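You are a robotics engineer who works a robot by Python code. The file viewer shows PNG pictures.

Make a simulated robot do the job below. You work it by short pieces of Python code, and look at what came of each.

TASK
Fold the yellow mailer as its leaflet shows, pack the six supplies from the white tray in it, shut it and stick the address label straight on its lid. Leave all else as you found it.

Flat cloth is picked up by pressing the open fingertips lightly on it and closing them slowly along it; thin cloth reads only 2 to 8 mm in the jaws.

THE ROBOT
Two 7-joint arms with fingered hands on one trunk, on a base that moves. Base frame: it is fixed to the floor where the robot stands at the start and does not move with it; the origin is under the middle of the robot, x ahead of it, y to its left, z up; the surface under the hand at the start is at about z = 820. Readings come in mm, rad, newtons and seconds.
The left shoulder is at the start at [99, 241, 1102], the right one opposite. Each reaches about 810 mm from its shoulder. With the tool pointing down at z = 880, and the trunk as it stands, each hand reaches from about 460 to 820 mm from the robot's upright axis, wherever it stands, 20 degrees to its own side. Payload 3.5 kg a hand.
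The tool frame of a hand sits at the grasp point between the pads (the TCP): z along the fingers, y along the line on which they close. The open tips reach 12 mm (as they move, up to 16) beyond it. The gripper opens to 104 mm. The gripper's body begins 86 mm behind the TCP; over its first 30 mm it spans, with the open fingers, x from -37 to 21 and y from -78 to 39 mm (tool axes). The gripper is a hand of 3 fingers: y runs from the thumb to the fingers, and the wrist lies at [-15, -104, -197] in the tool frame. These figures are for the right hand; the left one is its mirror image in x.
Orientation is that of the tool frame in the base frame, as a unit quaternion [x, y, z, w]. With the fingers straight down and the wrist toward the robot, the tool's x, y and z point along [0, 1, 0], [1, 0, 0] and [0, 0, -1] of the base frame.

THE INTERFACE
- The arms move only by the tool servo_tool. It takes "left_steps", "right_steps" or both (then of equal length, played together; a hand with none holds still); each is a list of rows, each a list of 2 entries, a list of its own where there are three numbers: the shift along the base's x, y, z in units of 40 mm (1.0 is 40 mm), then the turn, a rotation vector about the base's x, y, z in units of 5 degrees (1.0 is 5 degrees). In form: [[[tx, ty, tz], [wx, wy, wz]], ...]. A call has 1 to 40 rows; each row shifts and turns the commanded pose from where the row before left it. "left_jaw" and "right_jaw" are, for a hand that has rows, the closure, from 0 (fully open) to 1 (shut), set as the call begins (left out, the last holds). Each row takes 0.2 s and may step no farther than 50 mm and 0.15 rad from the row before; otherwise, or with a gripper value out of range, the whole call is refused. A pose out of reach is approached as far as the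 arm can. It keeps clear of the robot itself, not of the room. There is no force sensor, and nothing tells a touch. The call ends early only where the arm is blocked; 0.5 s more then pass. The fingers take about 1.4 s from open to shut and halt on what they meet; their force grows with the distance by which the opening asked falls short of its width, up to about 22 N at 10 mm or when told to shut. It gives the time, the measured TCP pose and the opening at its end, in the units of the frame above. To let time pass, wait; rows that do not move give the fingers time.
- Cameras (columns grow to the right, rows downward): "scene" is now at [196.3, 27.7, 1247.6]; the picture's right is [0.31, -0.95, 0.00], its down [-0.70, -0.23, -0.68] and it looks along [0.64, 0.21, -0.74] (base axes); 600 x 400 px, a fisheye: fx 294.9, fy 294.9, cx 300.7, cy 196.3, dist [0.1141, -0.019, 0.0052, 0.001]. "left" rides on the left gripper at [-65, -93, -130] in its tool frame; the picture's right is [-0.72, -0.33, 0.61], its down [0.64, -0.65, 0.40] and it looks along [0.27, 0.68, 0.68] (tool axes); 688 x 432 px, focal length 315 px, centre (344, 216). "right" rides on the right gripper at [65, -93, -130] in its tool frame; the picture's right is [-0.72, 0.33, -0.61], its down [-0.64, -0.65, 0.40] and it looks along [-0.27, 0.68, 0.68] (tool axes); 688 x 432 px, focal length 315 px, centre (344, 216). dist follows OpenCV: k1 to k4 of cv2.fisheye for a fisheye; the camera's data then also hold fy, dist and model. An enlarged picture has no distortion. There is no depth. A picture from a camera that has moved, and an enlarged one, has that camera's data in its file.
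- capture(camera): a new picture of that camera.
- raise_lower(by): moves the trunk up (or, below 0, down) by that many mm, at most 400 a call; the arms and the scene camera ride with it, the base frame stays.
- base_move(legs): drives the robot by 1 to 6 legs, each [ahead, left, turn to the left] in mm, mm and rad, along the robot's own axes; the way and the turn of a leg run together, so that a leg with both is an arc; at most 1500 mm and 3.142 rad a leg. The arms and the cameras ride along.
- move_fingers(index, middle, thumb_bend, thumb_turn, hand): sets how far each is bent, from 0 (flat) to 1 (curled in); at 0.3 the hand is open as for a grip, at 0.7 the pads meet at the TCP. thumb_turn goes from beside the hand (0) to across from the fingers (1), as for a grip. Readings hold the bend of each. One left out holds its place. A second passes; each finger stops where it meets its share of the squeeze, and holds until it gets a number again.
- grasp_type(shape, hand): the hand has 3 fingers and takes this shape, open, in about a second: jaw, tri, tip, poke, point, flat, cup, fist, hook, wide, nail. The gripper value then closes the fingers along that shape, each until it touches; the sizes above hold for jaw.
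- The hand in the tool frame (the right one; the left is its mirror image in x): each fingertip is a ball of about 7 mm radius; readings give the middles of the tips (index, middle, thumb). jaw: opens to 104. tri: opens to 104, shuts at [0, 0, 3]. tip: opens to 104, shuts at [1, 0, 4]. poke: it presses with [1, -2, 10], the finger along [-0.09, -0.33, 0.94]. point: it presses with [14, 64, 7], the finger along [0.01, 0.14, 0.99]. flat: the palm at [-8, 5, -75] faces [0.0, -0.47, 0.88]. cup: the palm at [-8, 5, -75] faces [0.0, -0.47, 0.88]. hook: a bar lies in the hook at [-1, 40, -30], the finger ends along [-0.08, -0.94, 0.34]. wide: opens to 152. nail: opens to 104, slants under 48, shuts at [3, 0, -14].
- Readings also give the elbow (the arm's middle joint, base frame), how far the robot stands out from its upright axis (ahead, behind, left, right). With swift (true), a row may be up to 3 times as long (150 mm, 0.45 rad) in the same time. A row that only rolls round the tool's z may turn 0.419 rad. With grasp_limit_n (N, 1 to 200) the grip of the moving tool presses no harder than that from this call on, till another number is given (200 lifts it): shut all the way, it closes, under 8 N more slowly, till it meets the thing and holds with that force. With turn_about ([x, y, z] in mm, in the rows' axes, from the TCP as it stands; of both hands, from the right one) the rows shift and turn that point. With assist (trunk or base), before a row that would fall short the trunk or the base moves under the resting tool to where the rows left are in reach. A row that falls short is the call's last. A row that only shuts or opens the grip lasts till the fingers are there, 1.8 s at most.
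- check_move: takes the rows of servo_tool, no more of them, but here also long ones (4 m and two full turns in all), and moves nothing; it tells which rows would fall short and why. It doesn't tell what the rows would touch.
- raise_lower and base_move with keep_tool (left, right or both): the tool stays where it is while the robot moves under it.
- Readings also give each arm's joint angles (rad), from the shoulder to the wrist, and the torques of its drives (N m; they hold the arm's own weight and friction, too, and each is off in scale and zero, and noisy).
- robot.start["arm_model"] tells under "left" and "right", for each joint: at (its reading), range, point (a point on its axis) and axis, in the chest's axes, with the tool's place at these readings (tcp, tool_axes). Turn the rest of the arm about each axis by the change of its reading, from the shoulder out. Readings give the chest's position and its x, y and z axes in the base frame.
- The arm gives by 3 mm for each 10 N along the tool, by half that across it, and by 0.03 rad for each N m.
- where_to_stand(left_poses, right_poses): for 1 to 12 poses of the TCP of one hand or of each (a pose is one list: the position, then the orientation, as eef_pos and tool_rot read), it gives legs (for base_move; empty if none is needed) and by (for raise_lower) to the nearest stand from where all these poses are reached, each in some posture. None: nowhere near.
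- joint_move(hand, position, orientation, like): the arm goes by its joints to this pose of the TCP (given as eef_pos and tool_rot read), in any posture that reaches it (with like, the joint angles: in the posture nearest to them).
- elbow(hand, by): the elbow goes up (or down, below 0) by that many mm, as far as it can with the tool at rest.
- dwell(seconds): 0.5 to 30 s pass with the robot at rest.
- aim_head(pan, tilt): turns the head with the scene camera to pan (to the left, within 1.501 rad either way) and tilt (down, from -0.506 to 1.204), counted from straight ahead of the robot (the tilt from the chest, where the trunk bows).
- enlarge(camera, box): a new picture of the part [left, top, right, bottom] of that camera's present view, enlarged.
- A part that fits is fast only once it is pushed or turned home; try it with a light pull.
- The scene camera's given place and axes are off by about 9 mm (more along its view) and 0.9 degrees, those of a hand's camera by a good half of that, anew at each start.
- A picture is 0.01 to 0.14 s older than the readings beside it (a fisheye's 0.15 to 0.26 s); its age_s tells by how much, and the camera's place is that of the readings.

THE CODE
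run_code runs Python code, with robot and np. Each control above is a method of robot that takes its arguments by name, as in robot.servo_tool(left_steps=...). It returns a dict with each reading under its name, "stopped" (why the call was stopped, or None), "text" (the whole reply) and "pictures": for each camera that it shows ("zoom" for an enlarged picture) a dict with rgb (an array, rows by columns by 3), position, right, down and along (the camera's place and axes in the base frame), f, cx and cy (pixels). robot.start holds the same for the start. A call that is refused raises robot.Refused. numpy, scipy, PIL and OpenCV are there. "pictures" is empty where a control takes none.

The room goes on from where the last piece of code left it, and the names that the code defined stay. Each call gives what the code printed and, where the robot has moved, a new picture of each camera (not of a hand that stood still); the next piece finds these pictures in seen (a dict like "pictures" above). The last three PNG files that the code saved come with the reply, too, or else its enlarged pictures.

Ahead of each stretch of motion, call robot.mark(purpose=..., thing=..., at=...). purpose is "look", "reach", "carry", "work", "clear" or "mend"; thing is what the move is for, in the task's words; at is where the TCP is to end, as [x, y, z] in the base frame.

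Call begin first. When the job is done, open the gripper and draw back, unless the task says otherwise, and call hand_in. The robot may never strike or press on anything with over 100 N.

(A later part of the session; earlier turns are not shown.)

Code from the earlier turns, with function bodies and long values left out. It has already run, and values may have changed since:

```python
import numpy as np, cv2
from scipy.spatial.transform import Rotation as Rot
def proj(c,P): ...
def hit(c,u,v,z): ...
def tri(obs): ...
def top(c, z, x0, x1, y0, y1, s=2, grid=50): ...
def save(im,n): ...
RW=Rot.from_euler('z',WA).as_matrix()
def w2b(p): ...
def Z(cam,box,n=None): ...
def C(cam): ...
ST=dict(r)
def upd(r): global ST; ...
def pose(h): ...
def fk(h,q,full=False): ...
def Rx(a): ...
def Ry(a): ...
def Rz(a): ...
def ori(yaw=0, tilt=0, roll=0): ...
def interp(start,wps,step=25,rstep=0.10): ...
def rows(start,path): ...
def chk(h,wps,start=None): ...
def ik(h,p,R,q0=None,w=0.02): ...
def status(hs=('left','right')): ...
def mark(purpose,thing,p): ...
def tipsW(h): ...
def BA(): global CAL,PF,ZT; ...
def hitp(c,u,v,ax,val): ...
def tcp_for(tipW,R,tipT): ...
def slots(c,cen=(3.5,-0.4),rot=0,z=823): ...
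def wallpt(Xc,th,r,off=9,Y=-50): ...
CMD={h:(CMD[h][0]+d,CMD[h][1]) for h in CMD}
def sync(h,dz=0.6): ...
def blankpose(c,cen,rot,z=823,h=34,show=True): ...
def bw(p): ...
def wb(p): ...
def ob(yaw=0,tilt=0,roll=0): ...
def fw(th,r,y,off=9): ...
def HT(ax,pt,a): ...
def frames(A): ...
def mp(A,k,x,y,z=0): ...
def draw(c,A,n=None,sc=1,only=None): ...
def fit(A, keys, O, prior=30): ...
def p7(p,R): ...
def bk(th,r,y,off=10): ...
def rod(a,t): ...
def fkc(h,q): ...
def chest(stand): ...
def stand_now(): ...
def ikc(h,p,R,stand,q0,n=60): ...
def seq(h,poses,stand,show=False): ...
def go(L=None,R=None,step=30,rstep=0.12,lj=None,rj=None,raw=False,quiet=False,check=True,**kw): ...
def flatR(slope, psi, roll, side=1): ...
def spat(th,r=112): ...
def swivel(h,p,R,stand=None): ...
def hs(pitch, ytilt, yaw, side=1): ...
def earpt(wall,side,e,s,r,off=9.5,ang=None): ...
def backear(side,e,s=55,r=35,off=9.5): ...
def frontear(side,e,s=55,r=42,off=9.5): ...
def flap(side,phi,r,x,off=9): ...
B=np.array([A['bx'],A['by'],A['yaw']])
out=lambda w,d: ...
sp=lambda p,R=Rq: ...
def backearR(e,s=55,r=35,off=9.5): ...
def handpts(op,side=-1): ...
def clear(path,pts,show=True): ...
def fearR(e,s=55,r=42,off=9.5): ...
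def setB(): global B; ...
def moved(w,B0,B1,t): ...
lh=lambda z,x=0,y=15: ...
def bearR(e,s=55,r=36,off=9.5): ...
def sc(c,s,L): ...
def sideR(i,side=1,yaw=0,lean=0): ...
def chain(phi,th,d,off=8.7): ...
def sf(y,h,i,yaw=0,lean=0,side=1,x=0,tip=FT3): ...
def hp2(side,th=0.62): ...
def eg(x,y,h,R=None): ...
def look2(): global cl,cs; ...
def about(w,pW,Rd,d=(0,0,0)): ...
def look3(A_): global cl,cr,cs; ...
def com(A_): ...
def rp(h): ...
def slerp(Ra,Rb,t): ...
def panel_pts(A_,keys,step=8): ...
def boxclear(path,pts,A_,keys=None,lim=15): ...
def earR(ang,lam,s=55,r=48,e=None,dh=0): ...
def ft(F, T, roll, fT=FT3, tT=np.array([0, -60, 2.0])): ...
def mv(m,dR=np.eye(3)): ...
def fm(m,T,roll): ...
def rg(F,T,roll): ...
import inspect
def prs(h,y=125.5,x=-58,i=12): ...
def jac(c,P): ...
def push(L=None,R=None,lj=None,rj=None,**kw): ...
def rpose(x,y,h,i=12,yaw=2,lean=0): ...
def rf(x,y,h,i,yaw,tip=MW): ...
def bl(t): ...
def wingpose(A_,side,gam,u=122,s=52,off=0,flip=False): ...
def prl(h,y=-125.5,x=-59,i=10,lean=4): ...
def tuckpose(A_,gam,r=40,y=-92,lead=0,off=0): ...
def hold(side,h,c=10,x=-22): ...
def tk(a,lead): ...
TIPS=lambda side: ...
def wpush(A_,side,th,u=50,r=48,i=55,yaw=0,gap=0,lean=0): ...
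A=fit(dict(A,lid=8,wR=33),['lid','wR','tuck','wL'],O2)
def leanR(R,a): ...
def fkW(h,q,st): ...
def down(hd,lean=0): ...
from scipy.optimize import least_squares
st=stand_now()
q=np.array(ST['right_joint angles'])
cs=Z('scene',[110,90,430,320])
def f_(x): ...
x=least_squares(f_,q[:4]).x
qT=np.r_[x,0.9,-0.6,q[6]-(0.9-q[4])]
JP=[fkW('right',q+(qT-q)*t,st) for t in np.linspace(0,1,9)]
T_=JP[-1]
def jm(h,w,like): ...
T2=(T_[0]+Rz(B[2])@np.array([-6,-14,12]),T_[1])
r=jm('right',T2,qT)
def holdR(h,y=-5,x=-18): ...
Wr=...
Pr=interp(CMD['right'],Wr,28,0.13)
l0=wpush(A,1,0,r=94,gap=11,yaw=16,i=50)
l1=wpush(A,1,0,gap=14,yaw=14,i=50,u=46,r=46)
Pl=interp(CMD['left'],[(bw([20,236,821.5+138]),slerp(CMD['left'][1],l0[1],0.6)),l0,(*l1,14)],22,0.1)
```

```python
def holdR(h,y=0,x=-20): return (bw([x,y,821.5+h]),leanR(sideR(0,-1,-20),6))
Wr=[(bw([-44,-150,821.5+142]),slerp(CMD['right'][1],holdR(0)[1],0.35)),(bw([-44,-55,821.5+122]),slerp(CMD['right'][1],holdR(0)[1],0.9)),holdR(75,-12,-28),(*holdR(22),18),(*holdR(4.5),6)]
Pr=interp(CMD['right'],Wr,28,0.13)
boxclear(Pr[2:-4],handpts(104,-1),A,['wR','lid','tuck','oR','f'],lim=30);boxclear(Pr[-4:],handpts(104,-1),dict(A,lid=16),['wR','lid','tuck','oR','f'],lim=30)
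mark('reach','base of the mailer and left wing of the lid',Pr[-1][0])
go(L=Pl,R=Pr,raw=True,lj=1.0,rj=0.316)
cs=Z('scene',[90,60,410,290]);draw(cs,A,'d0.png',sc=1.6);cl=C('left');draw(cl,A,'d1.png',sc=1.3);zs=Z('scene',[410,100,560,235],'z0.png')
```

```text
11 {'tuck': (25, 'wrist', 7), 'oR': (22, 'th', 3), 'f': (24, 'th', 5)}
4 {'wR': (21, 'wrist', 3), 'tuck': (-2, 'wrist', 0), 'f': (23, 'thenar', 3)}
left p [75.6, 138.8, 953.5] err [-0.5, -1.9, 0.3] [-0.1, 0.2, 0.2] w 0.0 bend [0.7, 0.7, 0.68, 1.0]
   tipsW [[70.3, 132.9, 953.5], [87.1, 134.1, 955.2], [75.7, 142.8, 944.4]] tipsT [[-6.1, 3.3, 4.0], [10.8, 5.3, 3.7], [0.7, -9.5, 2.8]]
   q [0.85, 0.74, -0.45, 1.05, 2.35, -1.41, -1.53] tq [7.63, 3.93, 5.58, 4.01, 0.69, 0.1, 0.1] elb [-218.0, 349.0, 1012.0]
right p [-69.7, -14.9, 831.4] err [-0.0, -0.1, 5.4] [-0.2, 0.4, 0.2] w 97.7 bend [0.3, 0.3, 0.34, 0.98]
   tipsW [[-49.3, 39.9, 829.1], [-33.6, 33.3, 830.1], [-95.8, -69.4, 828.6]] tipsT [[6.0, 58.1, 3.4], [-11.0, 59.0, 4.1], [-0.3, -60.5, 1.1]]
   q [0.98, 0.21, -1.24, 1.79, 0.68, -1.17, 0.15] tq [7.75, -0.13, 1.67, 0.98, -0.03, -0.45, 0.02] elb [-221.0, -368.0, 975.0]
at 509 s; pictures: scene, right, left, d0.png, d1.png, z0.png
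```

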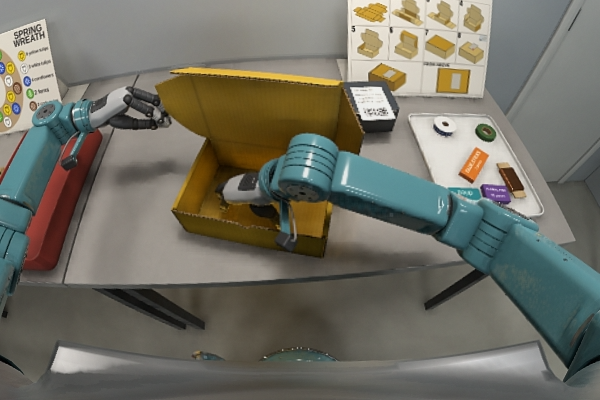

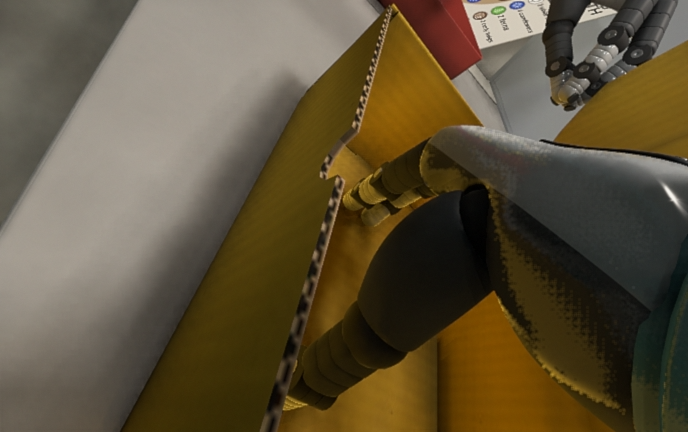

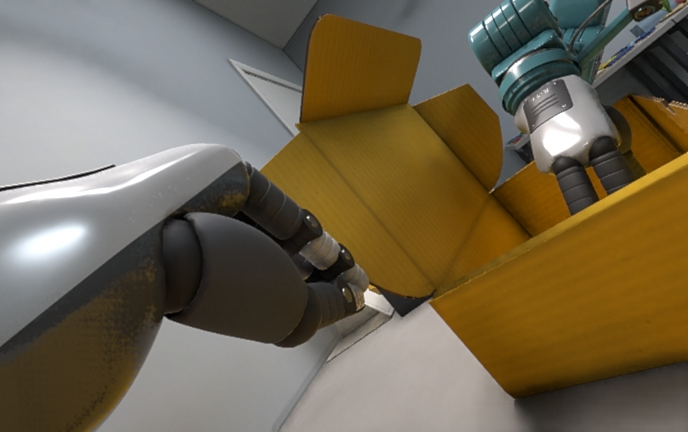

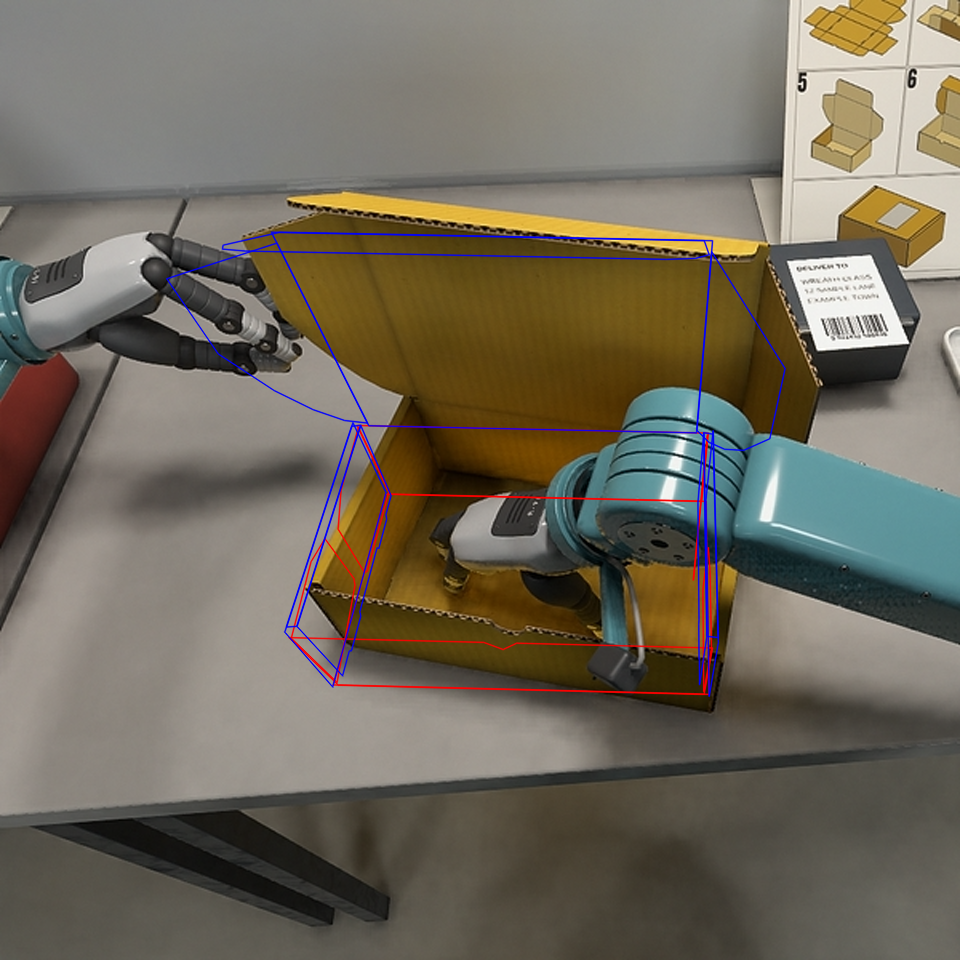

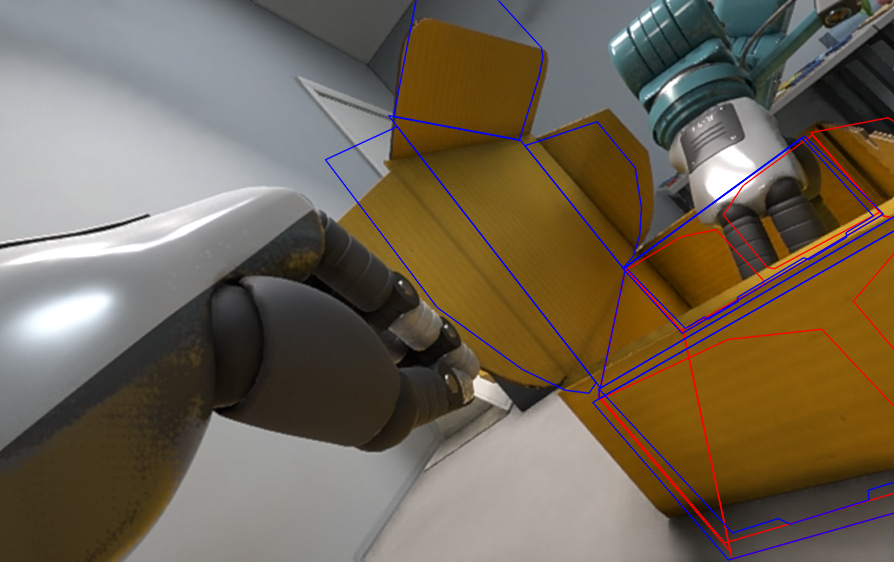

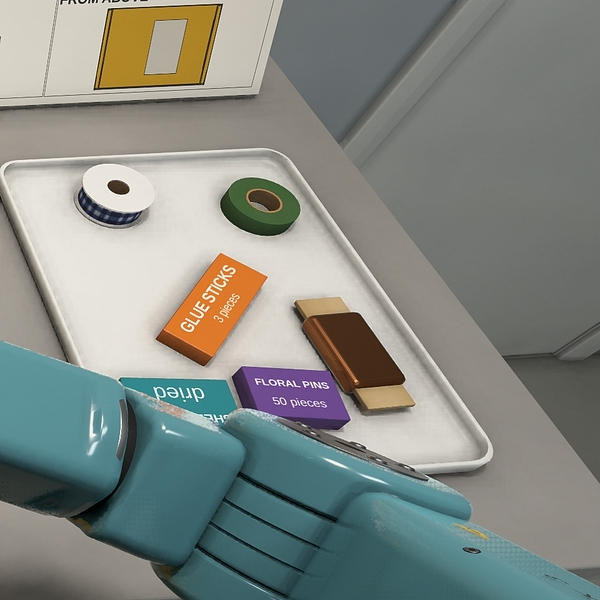

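```python
cr=C('right')
O=sc(cs,1.6,[(349,646,'base',-85.5,133),(713,711,'base',-85.5,-133),(306,588,'oL',-85.5,215),(723,655,'oR',-85.5,-215),(405,397,'oL',85.5,215),(343,193,'lid',334,119.5),(768,243,'lid',334,-119.5),(821,384,'wR',300,-193),(243,239,'wL',302,193),(511,633,'f',-157,0),(291,204,'tuck',407,103)])
O+=sc(cl,1.3,[(559,393,'oL',85.5,215),(669,517,'base',85.5,133),(386,160,'lid',334,119.5),(610,111,'wR',302,-193),(420,19,'tuck',407,103)])
A=fit(dict(A,yaw=-14,bx=-35,by=-30),['bx','by','yaw','f','lid','tuck','wR','wL'],O);setB()
draw(cs,A,'d0.png',sc=1.6);draw(cl,A,'d1.png',sc=1.3)
T=np.linalg.inv(frames(A)['wL'])
for t in tipsW('left'): q=(T@np.r_[t,1]);print('u,s,n',round(q[0]-167),round(q[1]-119.5),round(q[2],1))
for yw in (14,20,26):
    l0=wpush(A,1,0,r=94,gap=10,yaw=yw,i=48);l1=wpush(A,1,0,gap=12+yw*0.2,yaw=yw,i=48,u=46,r=46)
    print(yw,chk('left',interp(CMD['left'],[wpush(A,1,0,r=96,gap=-25,yaw=yw,i=48),l0,l1],20,0.1))['text'][:120])
```

```text
{'bx': np.float64(-44.0), 'by': np.float64(-35.5), 'yaw': np.float64(-15.5), 'f': np.float64(88.3), 'lid': np.float64(0.9), 'tuck': np.float64(58.0), 'wR': np.float64(58.1), 'wL': np.float64(6.8)} res [0.3, 1.2, 1.4, 1.6, 1.2, 1.1, -0.1, 3.9, 0.6, -0.5, -0.1, 0.5, -0.1, 0.5, 0.1, 0.2, -1.3, -0.5, 0.6, 0.2, 2.1, 0.5, -0.4, 1.5, -2.4, 4.8, -1.1, -0.1, -2.3, -1.1, -0.8, -0.5]
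u,s,n 49 75 8.3
u,s,n 51 79 -8.2
u,s,n 40 85 4.7
14 left hand would fall short: row 4 (row 4: the arm is stretched; short by 18.0 mm and 0.0 rad; another posture of the arm
20 every row is in reach
left fingertips at the last pose, as now bent (base frame): [[703.0, 380.0, 953.0], [719.0, 377.0,
26 every row is in reach
left fingertips at the last pose, as now bent (base frame): [[704.0, 379.0, 953.0], [720.0, 379.0,
at 509 s; pictures: scene, d0.png, d1.png
```

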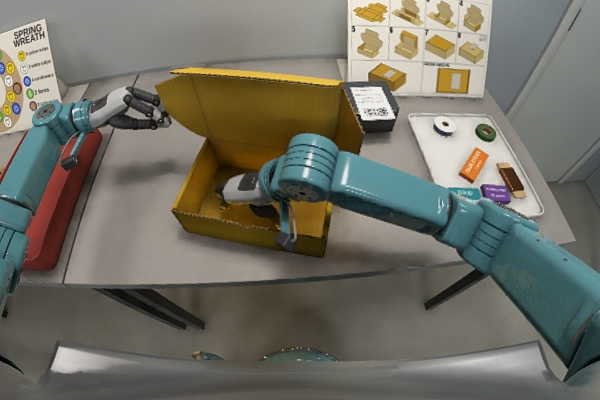

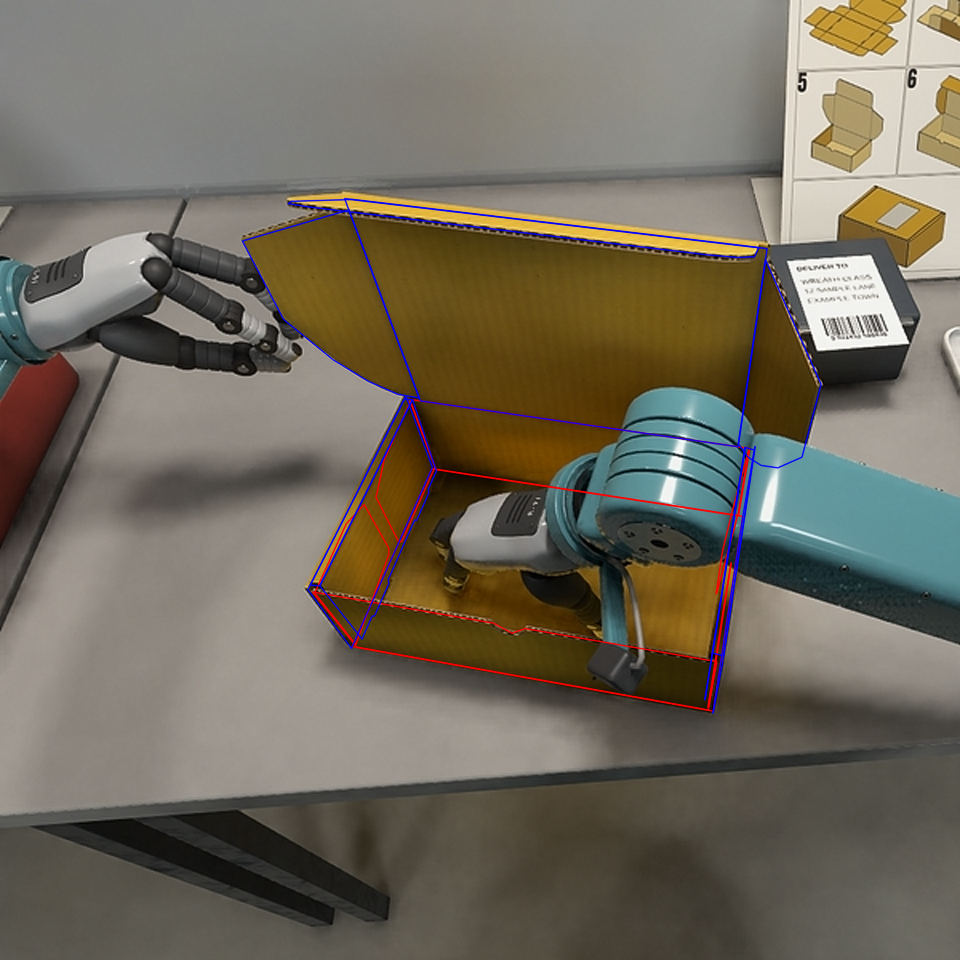

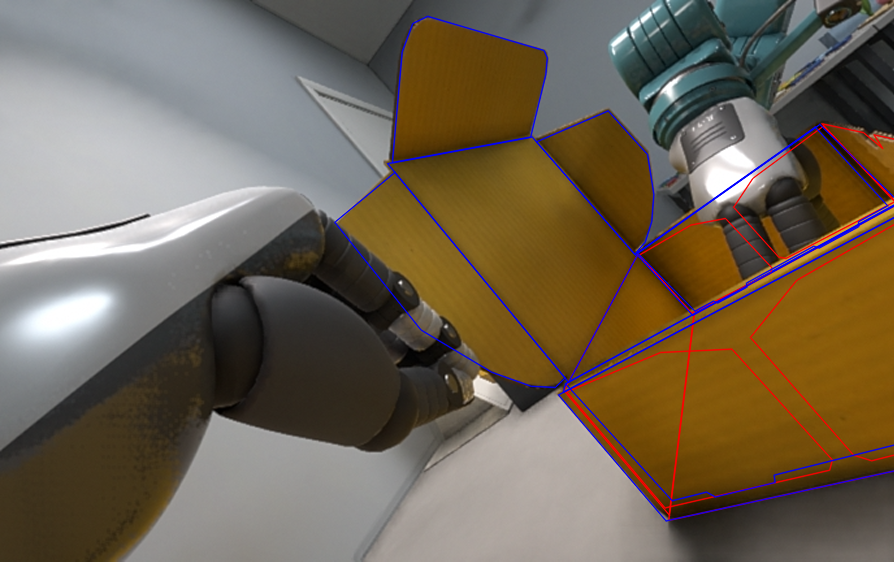

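```python
th0=7
l0=wpush(A,1,th0,r=84,gap=14,yaw=22,i=50,u=46);l1=wpush(A,1,th0,gap=14,yaw=22,i=50,u=46,r=47)
Pl=interp(CMD['left'],[wpush(A,1,th0,r=86,gap=-8,yaw=22,i=50,u=46),l0,l1],13,0.1)
boxclear(Pl,handpts(3,1),A,['wL'],lim=30)
larc=[wpush(dict(A,lid=1+9*min(1,(th-7)/30)),1,th,u=48,r=47-3*(th-7)/35,yaw=22,i=50,gap=g) for th,g in ((7,7),(7,0),(14,-1),(21,-2),(28,-2),(35,-2),(42,-2))]
mark('work','left wing of the lid: bend it',wpush(A,1,105,u=52,r=46,yaw=24,i=50)[0])
go(L=Pl+larc,raw=True);status(('right',))
cs=Z('scene',[90,60,410,290]);cl=C('left');A3=dict(A,lid=10,wL=42);draw(cs,A3,'d0.png',sc=1.6);draw(cl,A3,'d1.png',sc=1.3)
```

```text
6 {'wL': (5, 'mcp', 5)}
left p [52.3, 105.7, 950.4] err [0.4, -0.5, 1.8] [-0.2, -0.0, 0.1] w 0.0 bend [0.71, 0.72, 0.71, 1.0]
   tipsW [[47.0, 100.9, 949.4], [63.6, 103.9, 949.7], [52.9, 106.3, 946.8]] tipsT [[-5.8, 1.9, 3.8], [11.1, 1.4, 2.8], [0.7, -3.1, 1.9]]
   q [0.75, 0.75, -0.44, 1.25, 2.35, -1.3, -1.49] tq [6.03, 3.81, 4.22, 4.43, 0.51, -0.57, 0.16] elb [-233.0, 351.0, 998.0]
right p [-69.9, -14.7, 831.5] err [-0.3, -0.0, 5.5] [-0.0, 0.3, 0.4] w 98.0 bend [0.31, 0.3, 0.35, 0.98]
   tipsW [[-49.7, 40.1, 829.5], [-34.1, 33.5, 830.4], [-95.8, -69.3, 828.4]] tipsT [[6.0, 58.1, 3.4], [-11.0, 59.0, 4.1], [-0.3, -60.5, 1.1]]
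   q [0.98, 0.21, -1.24, 1.8, 0.68, -1.16, 0.15] tq [7.72, -0.45, 2.21, 0.83, -0.03, -0.33, 0.01] elb [-219.0, -369.0, 976.0]
at 512 s; pictures: scene, right, left, d0.png, d1.png
```

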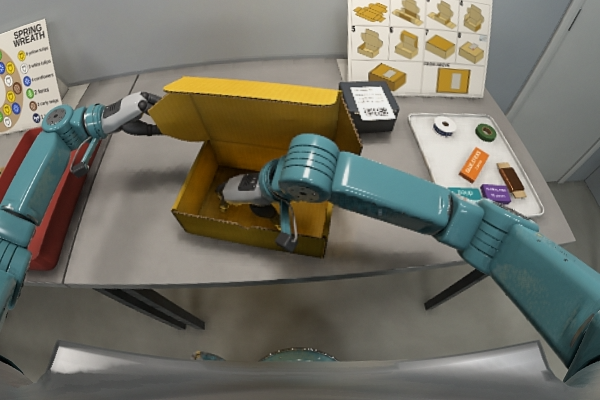

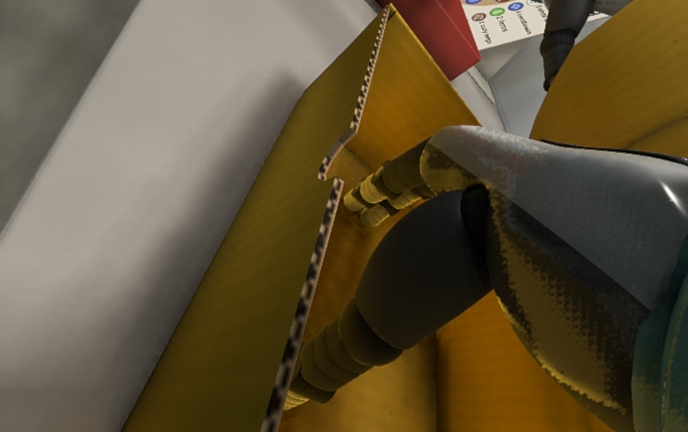

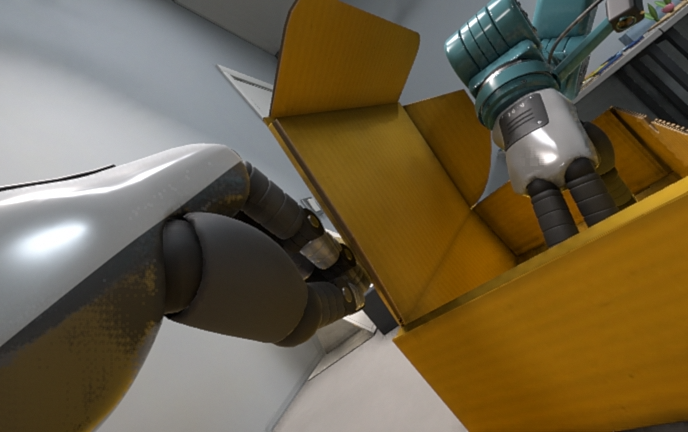

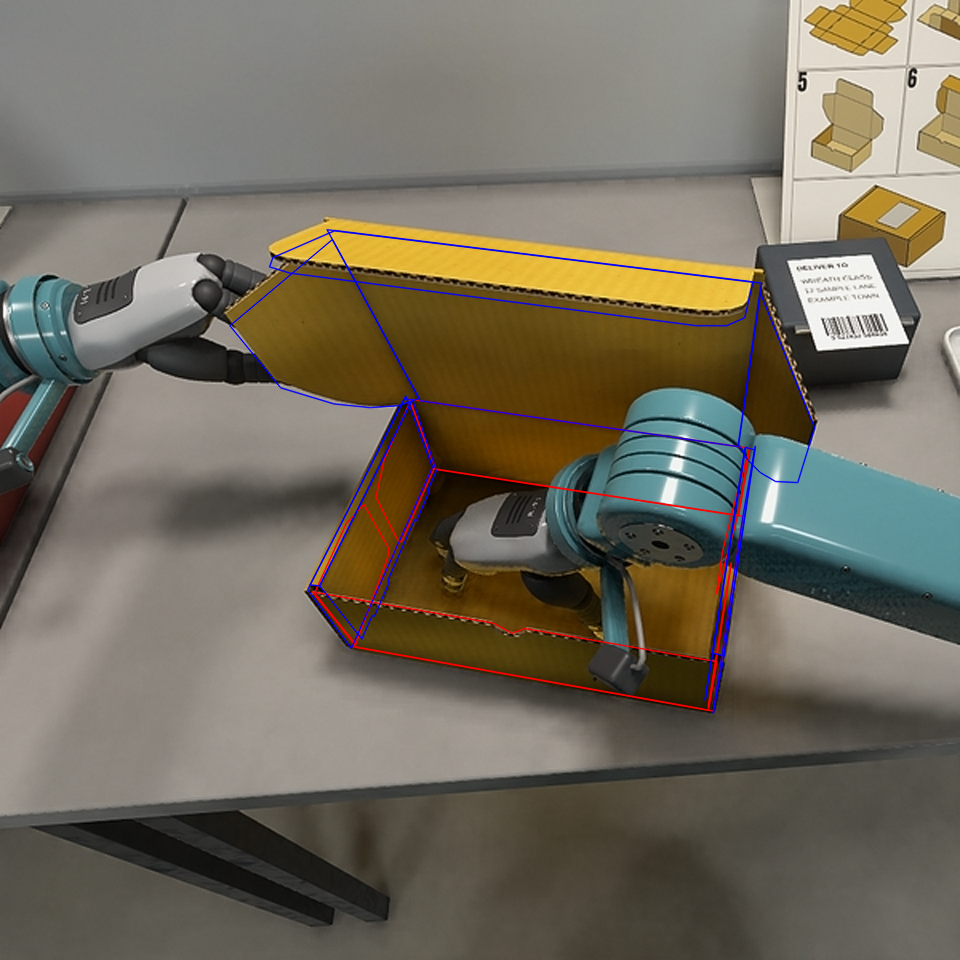

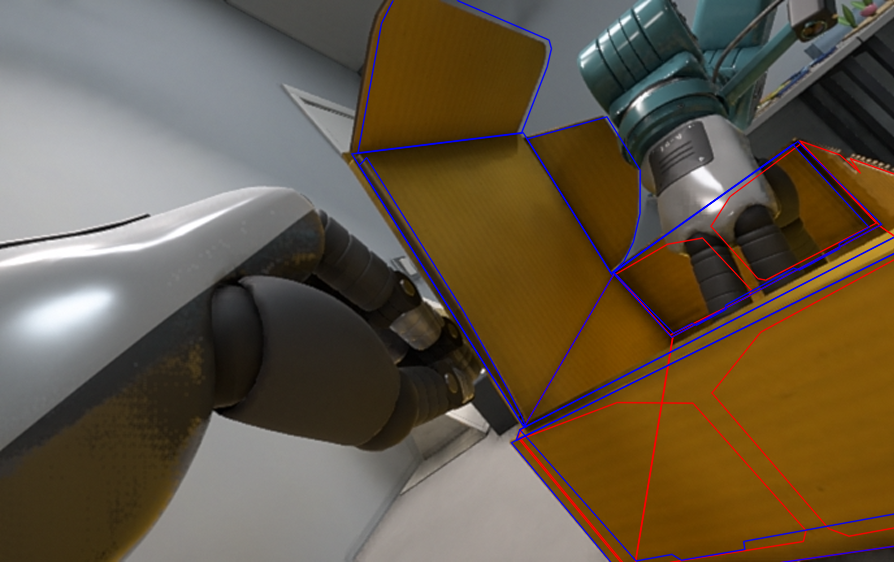

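```python
seqs=[(49,8.5),(56,8),(63,7),(70,6),(77,5),(84,3.5),(91,1),(98,-2),(103,-6),(104,-12),(104,-18),(104,-24)]
larc=[wpush(dict(A,lid=l),1,th,u=50,r=44+3*(th-42)/62,yaw=22+(th-42)*0.03,i=50,gap=-2) for th,l in seqs]
go(L=larc,raw=True)
cs=Z('scene',[90,60,410,290]);cl=C('left');A3=dict(A,lid=-20,wL=102);draw(cs,A3,'d0.png',sc=1.6);draw(cl,A3,'d1.png',sc=1.3)
```

```text
left p [49.1, 63.0, 971.7] err [-0.7, -0.3, 1.1] [0.2, -0.1, 0.1] w 0.0 bend [0.71, 0.72, 0.71, 1.0]
   tipsW [[43.9, 58.1, 970.7], [60.5, 61.6, 971.0], [49.7, 63.6, 968.1]] tipsT [[-5.8, 1.9, 3.8], [11.1, 1.4, 2.8], [0.7, -3.1, 1.9]]
   q [0.74, 0.75, -0.47, 1.43, 2.31, -1.12, -1.38] tq [7.46, 2.69, 6.03, 4.44, 0.66, 0.41, 0.17] elb [-238.0, 345.0, 996.0]
at 514 s; pictures: scene, left, d0.png, d1.png
```

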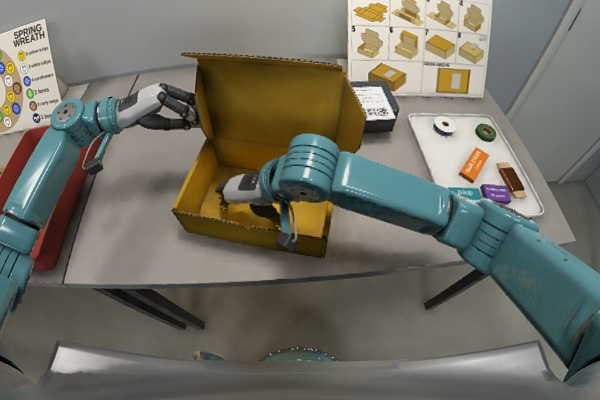

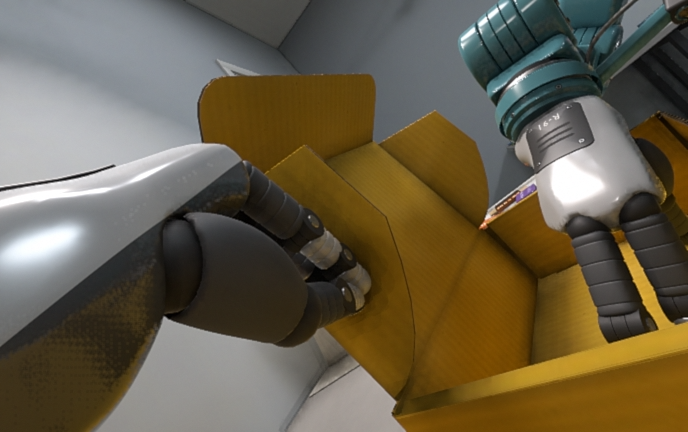

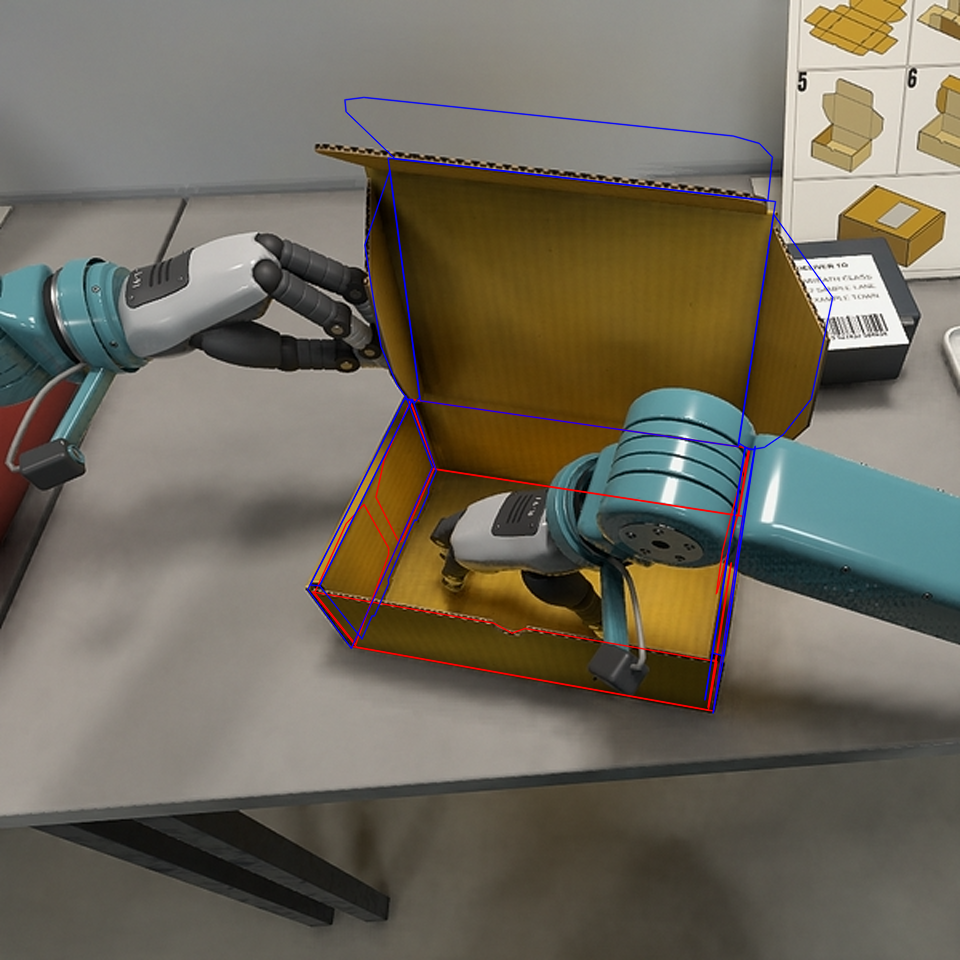

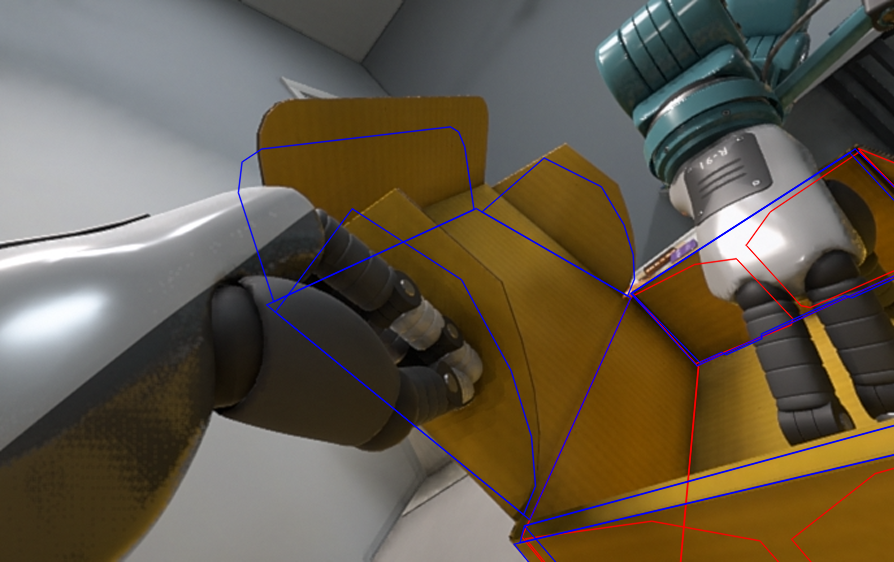

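```python
s1=Z('scene',[425,108,505,158],'z0.png');s2=Z('scene',[445,140,535,215],'z1.png');s3=Z('scene',[400,100,560,235])
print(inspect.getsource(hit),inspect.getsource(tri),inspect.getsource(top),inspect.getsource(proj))
im=top(s3,-130,220,-690,-380,845,2) if False else None
```

```text
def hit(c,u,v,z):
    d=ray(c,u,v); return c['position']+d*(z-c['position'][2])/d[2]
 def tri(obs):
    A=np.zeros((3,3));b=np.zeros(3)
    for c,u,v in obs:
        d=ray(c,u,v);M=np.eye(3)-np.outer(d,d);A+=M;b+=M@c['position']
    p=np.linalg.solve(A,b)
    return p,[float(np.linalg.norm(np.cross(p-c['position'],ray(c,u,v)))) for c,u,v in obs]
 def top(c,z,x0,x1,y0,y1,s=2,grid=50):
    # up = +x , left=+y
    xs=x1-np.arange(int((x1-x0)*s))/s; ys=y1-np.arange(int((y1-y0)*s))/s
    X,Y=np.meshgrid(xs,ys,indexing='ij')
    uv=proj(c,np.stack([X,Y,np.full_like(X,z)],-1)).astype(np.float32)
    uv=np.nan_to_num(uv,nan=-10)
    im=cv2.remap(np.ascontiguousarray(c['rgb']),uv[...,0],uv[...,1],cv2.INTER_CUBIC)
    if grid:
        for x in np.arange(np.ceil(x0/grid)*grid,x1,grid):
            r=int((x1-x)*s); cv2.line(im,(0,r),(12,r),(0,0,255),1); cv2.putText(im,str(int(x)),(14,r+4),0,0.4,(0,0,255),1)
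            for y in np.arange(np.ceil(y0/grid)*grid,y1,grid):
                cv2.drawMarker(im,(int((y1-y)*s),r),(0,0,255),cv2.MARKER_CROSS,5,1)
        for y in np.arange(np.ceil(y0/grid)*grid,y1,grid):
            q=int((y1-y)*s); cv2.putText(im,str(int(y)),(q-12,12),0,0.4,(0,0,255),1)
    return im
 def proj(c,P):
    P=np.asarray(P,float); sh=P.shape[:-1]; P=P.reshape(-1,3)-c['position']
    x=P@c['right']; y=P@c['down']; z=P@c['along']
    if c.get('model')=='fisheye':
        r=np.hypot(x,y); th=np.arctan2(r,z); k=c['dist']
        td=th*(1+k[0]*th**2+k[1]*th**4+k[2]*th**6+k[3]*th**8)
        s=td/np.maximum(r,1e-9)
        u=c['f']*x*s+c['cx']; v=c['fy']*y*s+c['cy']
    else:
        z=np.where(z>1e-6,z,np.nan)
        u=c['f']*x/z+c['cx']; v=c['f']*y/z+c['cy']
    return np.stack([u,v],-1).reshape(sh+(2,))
at 514 s; pictures: z0.png, z1.png
```

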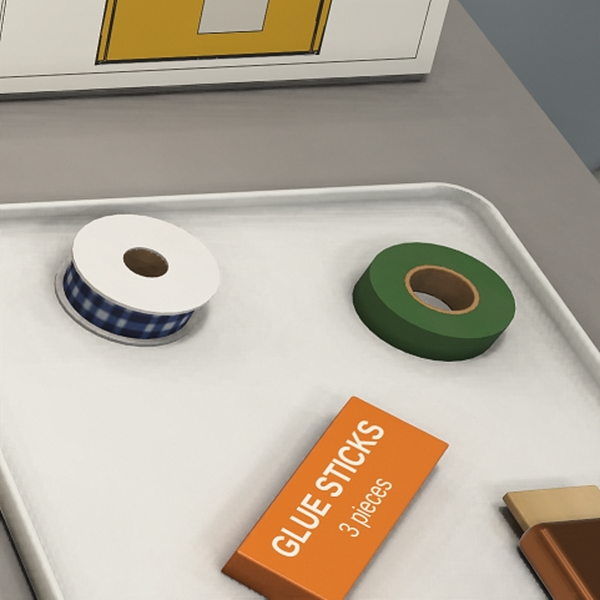

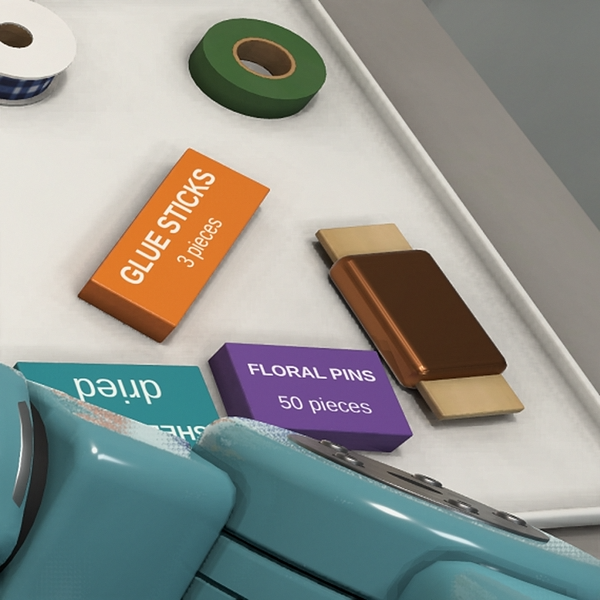

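```python
ZF=823
def hgt(c,t,b):
    P=hit(c,*b,ZF);hs_=np.arange(0,60,0.25);d=[np.linalg.norm(proj(c,P+[0,0,h])-t) for h in hs_];return hs_[np.argmin(d)],round(min(d),1)
def rect(c,pts,z):
    P=np.array([hit(c,u,v,z)[:2] for u,v in pts]);e=np.roll(P,-1,0)-P
    return P.mean(0).round(1),np.linalg.norm(e,axis=1).round(1),np.degrees(np.arctan2(e[:,1],e[:,0])).round(1)
h=[hgt(s2,(91,281),(78,297)),hgt(s2,(173,326),(160,343))];print('glue',h,rect(s2,[(188,148),(270,188),(173,326),(91,281)],ZF+h[0][0]))
h=[hgt(s2,(225,344),(209,357)),hgt(s2,(412,437),(392,452))];print('pins',h,rect(s2,[(225,344),(375,350),(412,437),(254,430)],ZF+h[0][0]))
print('card',rect(s2,[(315,229),(395,222),(524,409),(441,420)],ZF+10),'bundle',rect(s2,[(338,258),(420,250),(508,367),(424,379)],ZF+16))
def circ(c,pts,z):
    P=np.array([hit(c,u,v,z)[:2] for u,v in pts]);s=least_squares(lambda x:np.linalg.norm(P-x[:2],axis=1)-x[2],np.r_[P.mean(0),25]);return s.x.round(1),s.fun.round(1)
sb=circ(s1,[(55,280),(75,320),(140,346),(185,337)],ZF+1);print('spool bottom',sb)
for hh in (20,24,28): print(hh,circ(s1,[(72,250),(130,214),(200,240),(220,275),(160,315),(100,297)],ZF+hh))
tb=circ(s1,[(353,297),(385,343),(445,362),(490,347)],ZF);print('tape bottom',tb)
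for hh in (12,16,20): print(hh,circ(s1,[(369,272),(425,242),(495,268),(516,308),(465,338),(400,321)],ZF+hh))
print('moss',rect(s2,[(17,362),(197,364),(222,425),(28,425)],ZF+20))
```

```text
glue [(np.float64(11.5), np.float64(0.3)), (np.float64(11.5), np.float64(1.8))] (array([  25.3, -524.2]), array([ 37.9, 106.6,  36.5, 106. ]), array([-135.6,  132.6,   43.5,  -46.7]))
pins [(np.float64(10.75), np.float64(2.4)), (np.float64(12.0), np.float64(0.5))] (array([ -60.1, -543.6]), array([62.5, 43.5, 63.1, 43.3]), array([-97.5, 170.3,  82.2, -10.5]))
card (array([ -26.3, -606.1]), array([ 38.1, 101.1,  37.2, 102.4]), array([ -88.5, -179.7,   93.6,    0.9])) bundle (array([ -28.5, -603. ]), array([38.3, 63.1, 38.2, 64.6]), array([ -87.9, -177.1,   94.4,    3. ]))
spool bottom (array([ 147.4, -490.6,   29.5]), array([-0.,  0., -0.,  0.]))
20 (array([ 146.1, -489.2,   30.1]), array([-0.9,  0.3,  0.5, -0.6, -0.2,  0.9]))
24 (array([ 141.9, -485.7,   29.8]), array([-0.9,  0.3,  0.5, -0.6, -0.2,  0.9]))
28 (array([ 137.7, -482.3,   29.6]), array([-0.9,  0.3,  0.5, -0.6, -0.2,  0.9]))
tape bottom (array([ 127.9, -611.4,   27.8]), array([-0.1,  0.1, -0.1,  0.1]))
12 (array([ 129.8, -613. ,   29.1]), array([-0.8, -0.3,  1.1, -0.6, -0.9,  1.5]))
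16 (array([ 125.9, -608.6,   28.8]), array([-0.8, -0.3,  1. , -0.5, -0.9,  1.5]))
20 (array([ 121.9, -604.1,   28.6]), array([-0.8, -0.3,  1. , -0.5, -0.8,  1.5]))
moss (array([ -60.9, -452.5]), array([74. , 29.8, 77.8, 31.1]), array([-95.5, 173.7,  85.3, -13.3]))
at 514 s; pictures: none, as the robot has not moved
```

```python
A.update(lid=-6,wL=58,wR=58,tuck=58)
def dn(hd,lean=0,i=0):
    a=np.radians(hd);y=np.array([np.cos(a),np.sin(a),0]);z=np.array([0,0,-1.]);R=np.stack([np.cross(y,z),y,z],1)
    return R@Ry(lean)@Rx(i)
print(dn(90,10)[:,2].round(2),dn(0,0,10)[:,2].round(2))
IT={'glue':((25,-524),43,37),'spool':((147,-490),-5,60),'tape':((128,-611),-15,57),'moss':((-68,-452),-5,50),'pins':((-60,-543),-8,43),'wire':((-27,-605),92,38)}
p,R=CMD['right']
hov=(np.array([25,-524,900.]),dn(43))
W_=[(p+[0,0,14],R,8),(p+[-12,-5,62],R),(np.array([-98,-55,938.]),dn(62,-4)),(np.array([-112,-170,945.]),dn(72,-2)),(np.array([-85,-290,945.]),dn(70,2)),(np.array([-20,-430,935.]),dn(55)),hov]
Pr=interp(CMD['right'],W_,40,0.14)
print(len(Pr),np.round(seq('right',Pr,stand_now()),2));print(chk('right',Pr)['text'][:200])
boxclear(Pr[2:],handpts(80,-1),A,['wR','lid','tuck','oR','f'],lim=30);clear(Pr[2:],handpts(64,-1))
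```

```text
[-0.17  0.   -0.98] [-0.17  0.   -0.98]
20 [0.62 0.63 0.64 0.58 0.5  0.43 0.36 0.32 0.29 0.32 0.36 0.41 0.47 0.54 0.63 0.72 0.83 0.84 0.84 0.82]
every row is in reach
right fingertips at the last pose, as now bent (base frame): [[467.0, -145.0, 897.0], [475.0, -160.0, 896.0], [361.0, -196.0, 900.0]]
18 {'wR': (6, 'pipm', 8), 'oR': (26, 'th', 4), 'f': (21, 'thenar', 0)}
{'table': (32, 'th', 0), 'items': (22, 'idx', 17)}
at 514 s; pictures: scene
```

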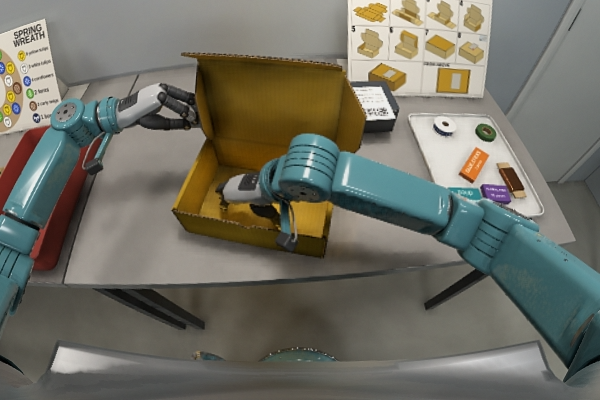

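```python
W_=[(p+[0,0,14],R,8),(p+[-12,-5,62],R),(np.array([-100,-55,938.]),dn(64,-4)),(np.array([-124,-170,945.]),dn(74,-1)),(np.array([-105,-290,945.]),dn(72,3)),(np.array([-25,-430,935.]),dn(55)),hov]
Pr=[CMD['right']]*3+interp(CMD['right'],W_,44,0.14)
Al=dict(A,lid=-10)
Pl=interp(CMD['left'],[wpush(Al,1,85,u=62,r=45,yaw=24,i=50),wpush(Al,1,62,u=64,r=46,yaw=24,i=50,gap=3),wpush(Al,1,58,u=75,r=56,yaw=24,i=50,gap=30)],14,0.1)
boxclear(Pr[5:],handpts(70,-1),A,['wR','lid','tuck','oR','f'],lim=30)
mark('reach','glue sticks',np.array([25,-524,835.]))
go(L=Pl,R=Pr,raw=True,rj=0.6)
cr=C('right');zr=Z('right',[150,130,490,432],'z1.png')
cs=Z('scene',[90,60,410,290]);draw(cs,A,'d0.png',sc=1.6)
```

```text
17 {'wR': (23, 'pipm', 8), 'oR': (27, 'th', 4), 'f': (21, 'thenar', 0)}
left p [76.0, 124.0, 984.7] err [-0.4, -1.8, 0.4] [0.1, -0.0, -0.1] w 0.0 bend [0.71, 0.72, 0.71, 1.0]
   tipsW [[70.9, 119.1, 983.7], [87.5, 122.6, 984.0], [76.6, 124.6, 981.1]] tipsT [[-5.8, 1.9, 3.8], [11.1, 1.4, 2.8], [0.7, -3.1, 1.9]]
   q [0.85, 0.76, -0.43, 1.18, 2.33, -1.33, -1.42] tq [7.93, 3.8, 6.07, 3.61, 0.69, 0.17, 0.08] elb [-220.0, 351.0, 1014.0]
right p [25.8, -522.3, 903.7] err [0.8, 1.7, 3.7] [0.1, 0.4, 0.5] w 59.4 bend [0.47, 0.46, 0.48, 1.0]
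   tipsW [[48.4, -493.1, 899.1], [60.8, -503.6, 899.1], [-2.7, -549.1, 901.8]] tipsT [[5.6, 36.5, 4.5], [-10.6, 38.2, 4.4], [0.2, -39.1, 2.1]]
   q [1.0, 1.0, -0.64, 1.25, 1.6, -1.27, -0.83] tq [11.47, 6.59, 5.29, 2.68, 0.36, 0.42, 0.08] elb [-314.0, -569.0, 1070.0]
at 519 s; pictures: scene, right, left, z1.png, d0.png
```

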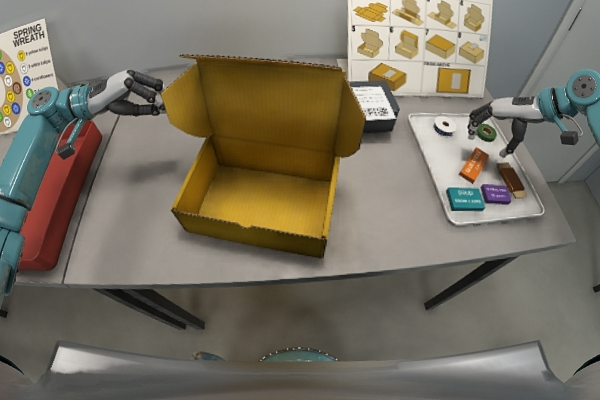

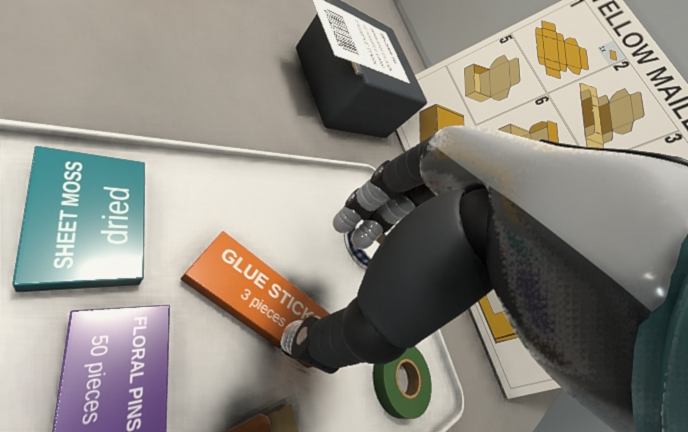

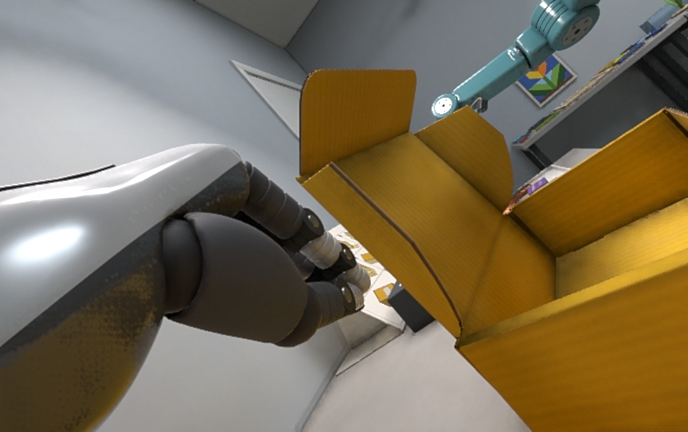

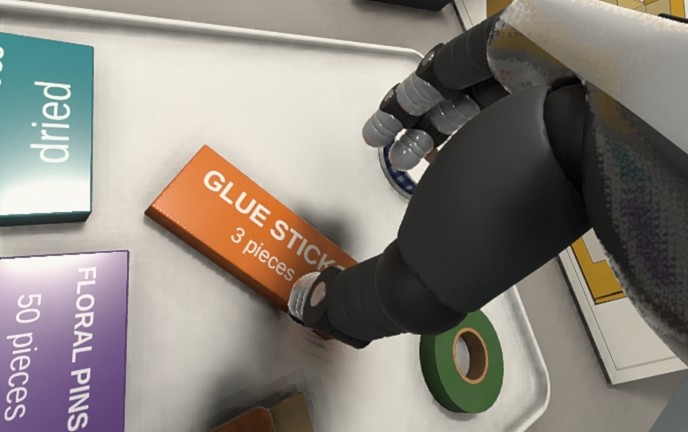

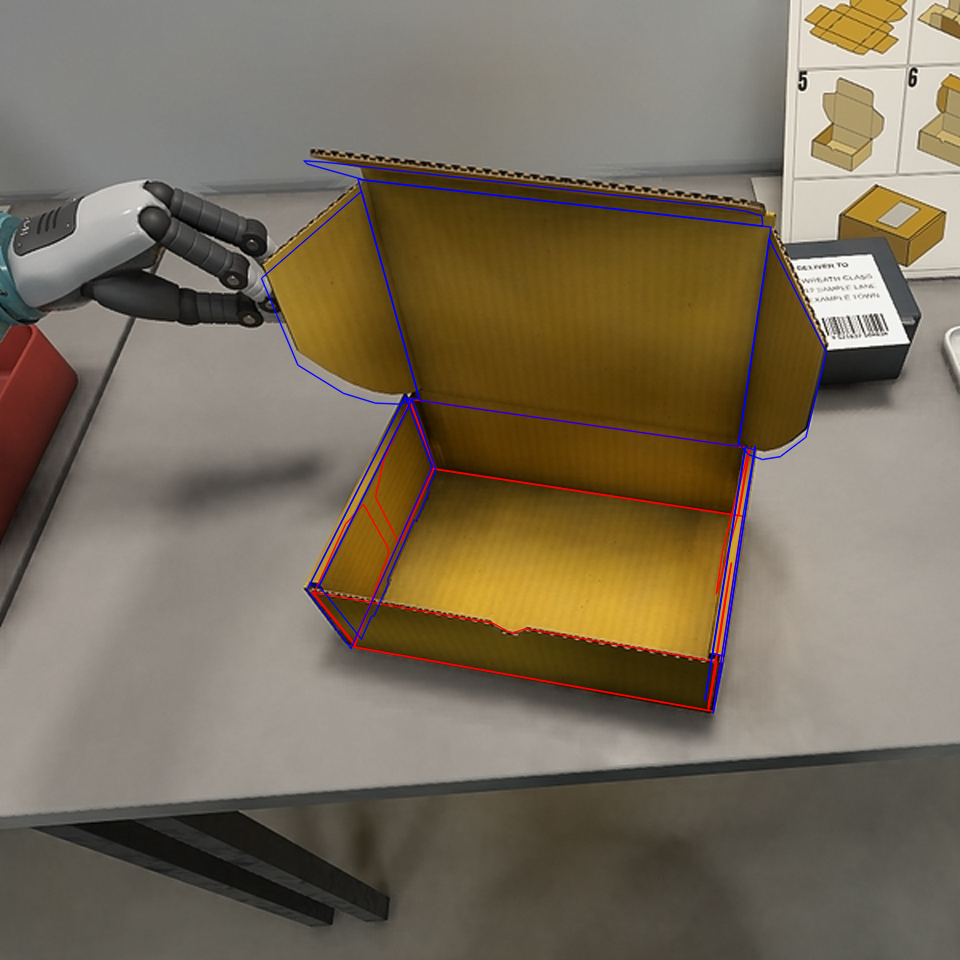

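```python
A.update(lid=-10)
s4=Z('scene',[440,140,535,220],'z0.png');cr=C('right');save(cv2.resize(cr['rgb'],None,fx=1.5,fy=1.5,interpolation=cv2.INTER_CUBIC),'z1.png')
```

```text
at 519 s; pictures: z0.png, z1.png
```

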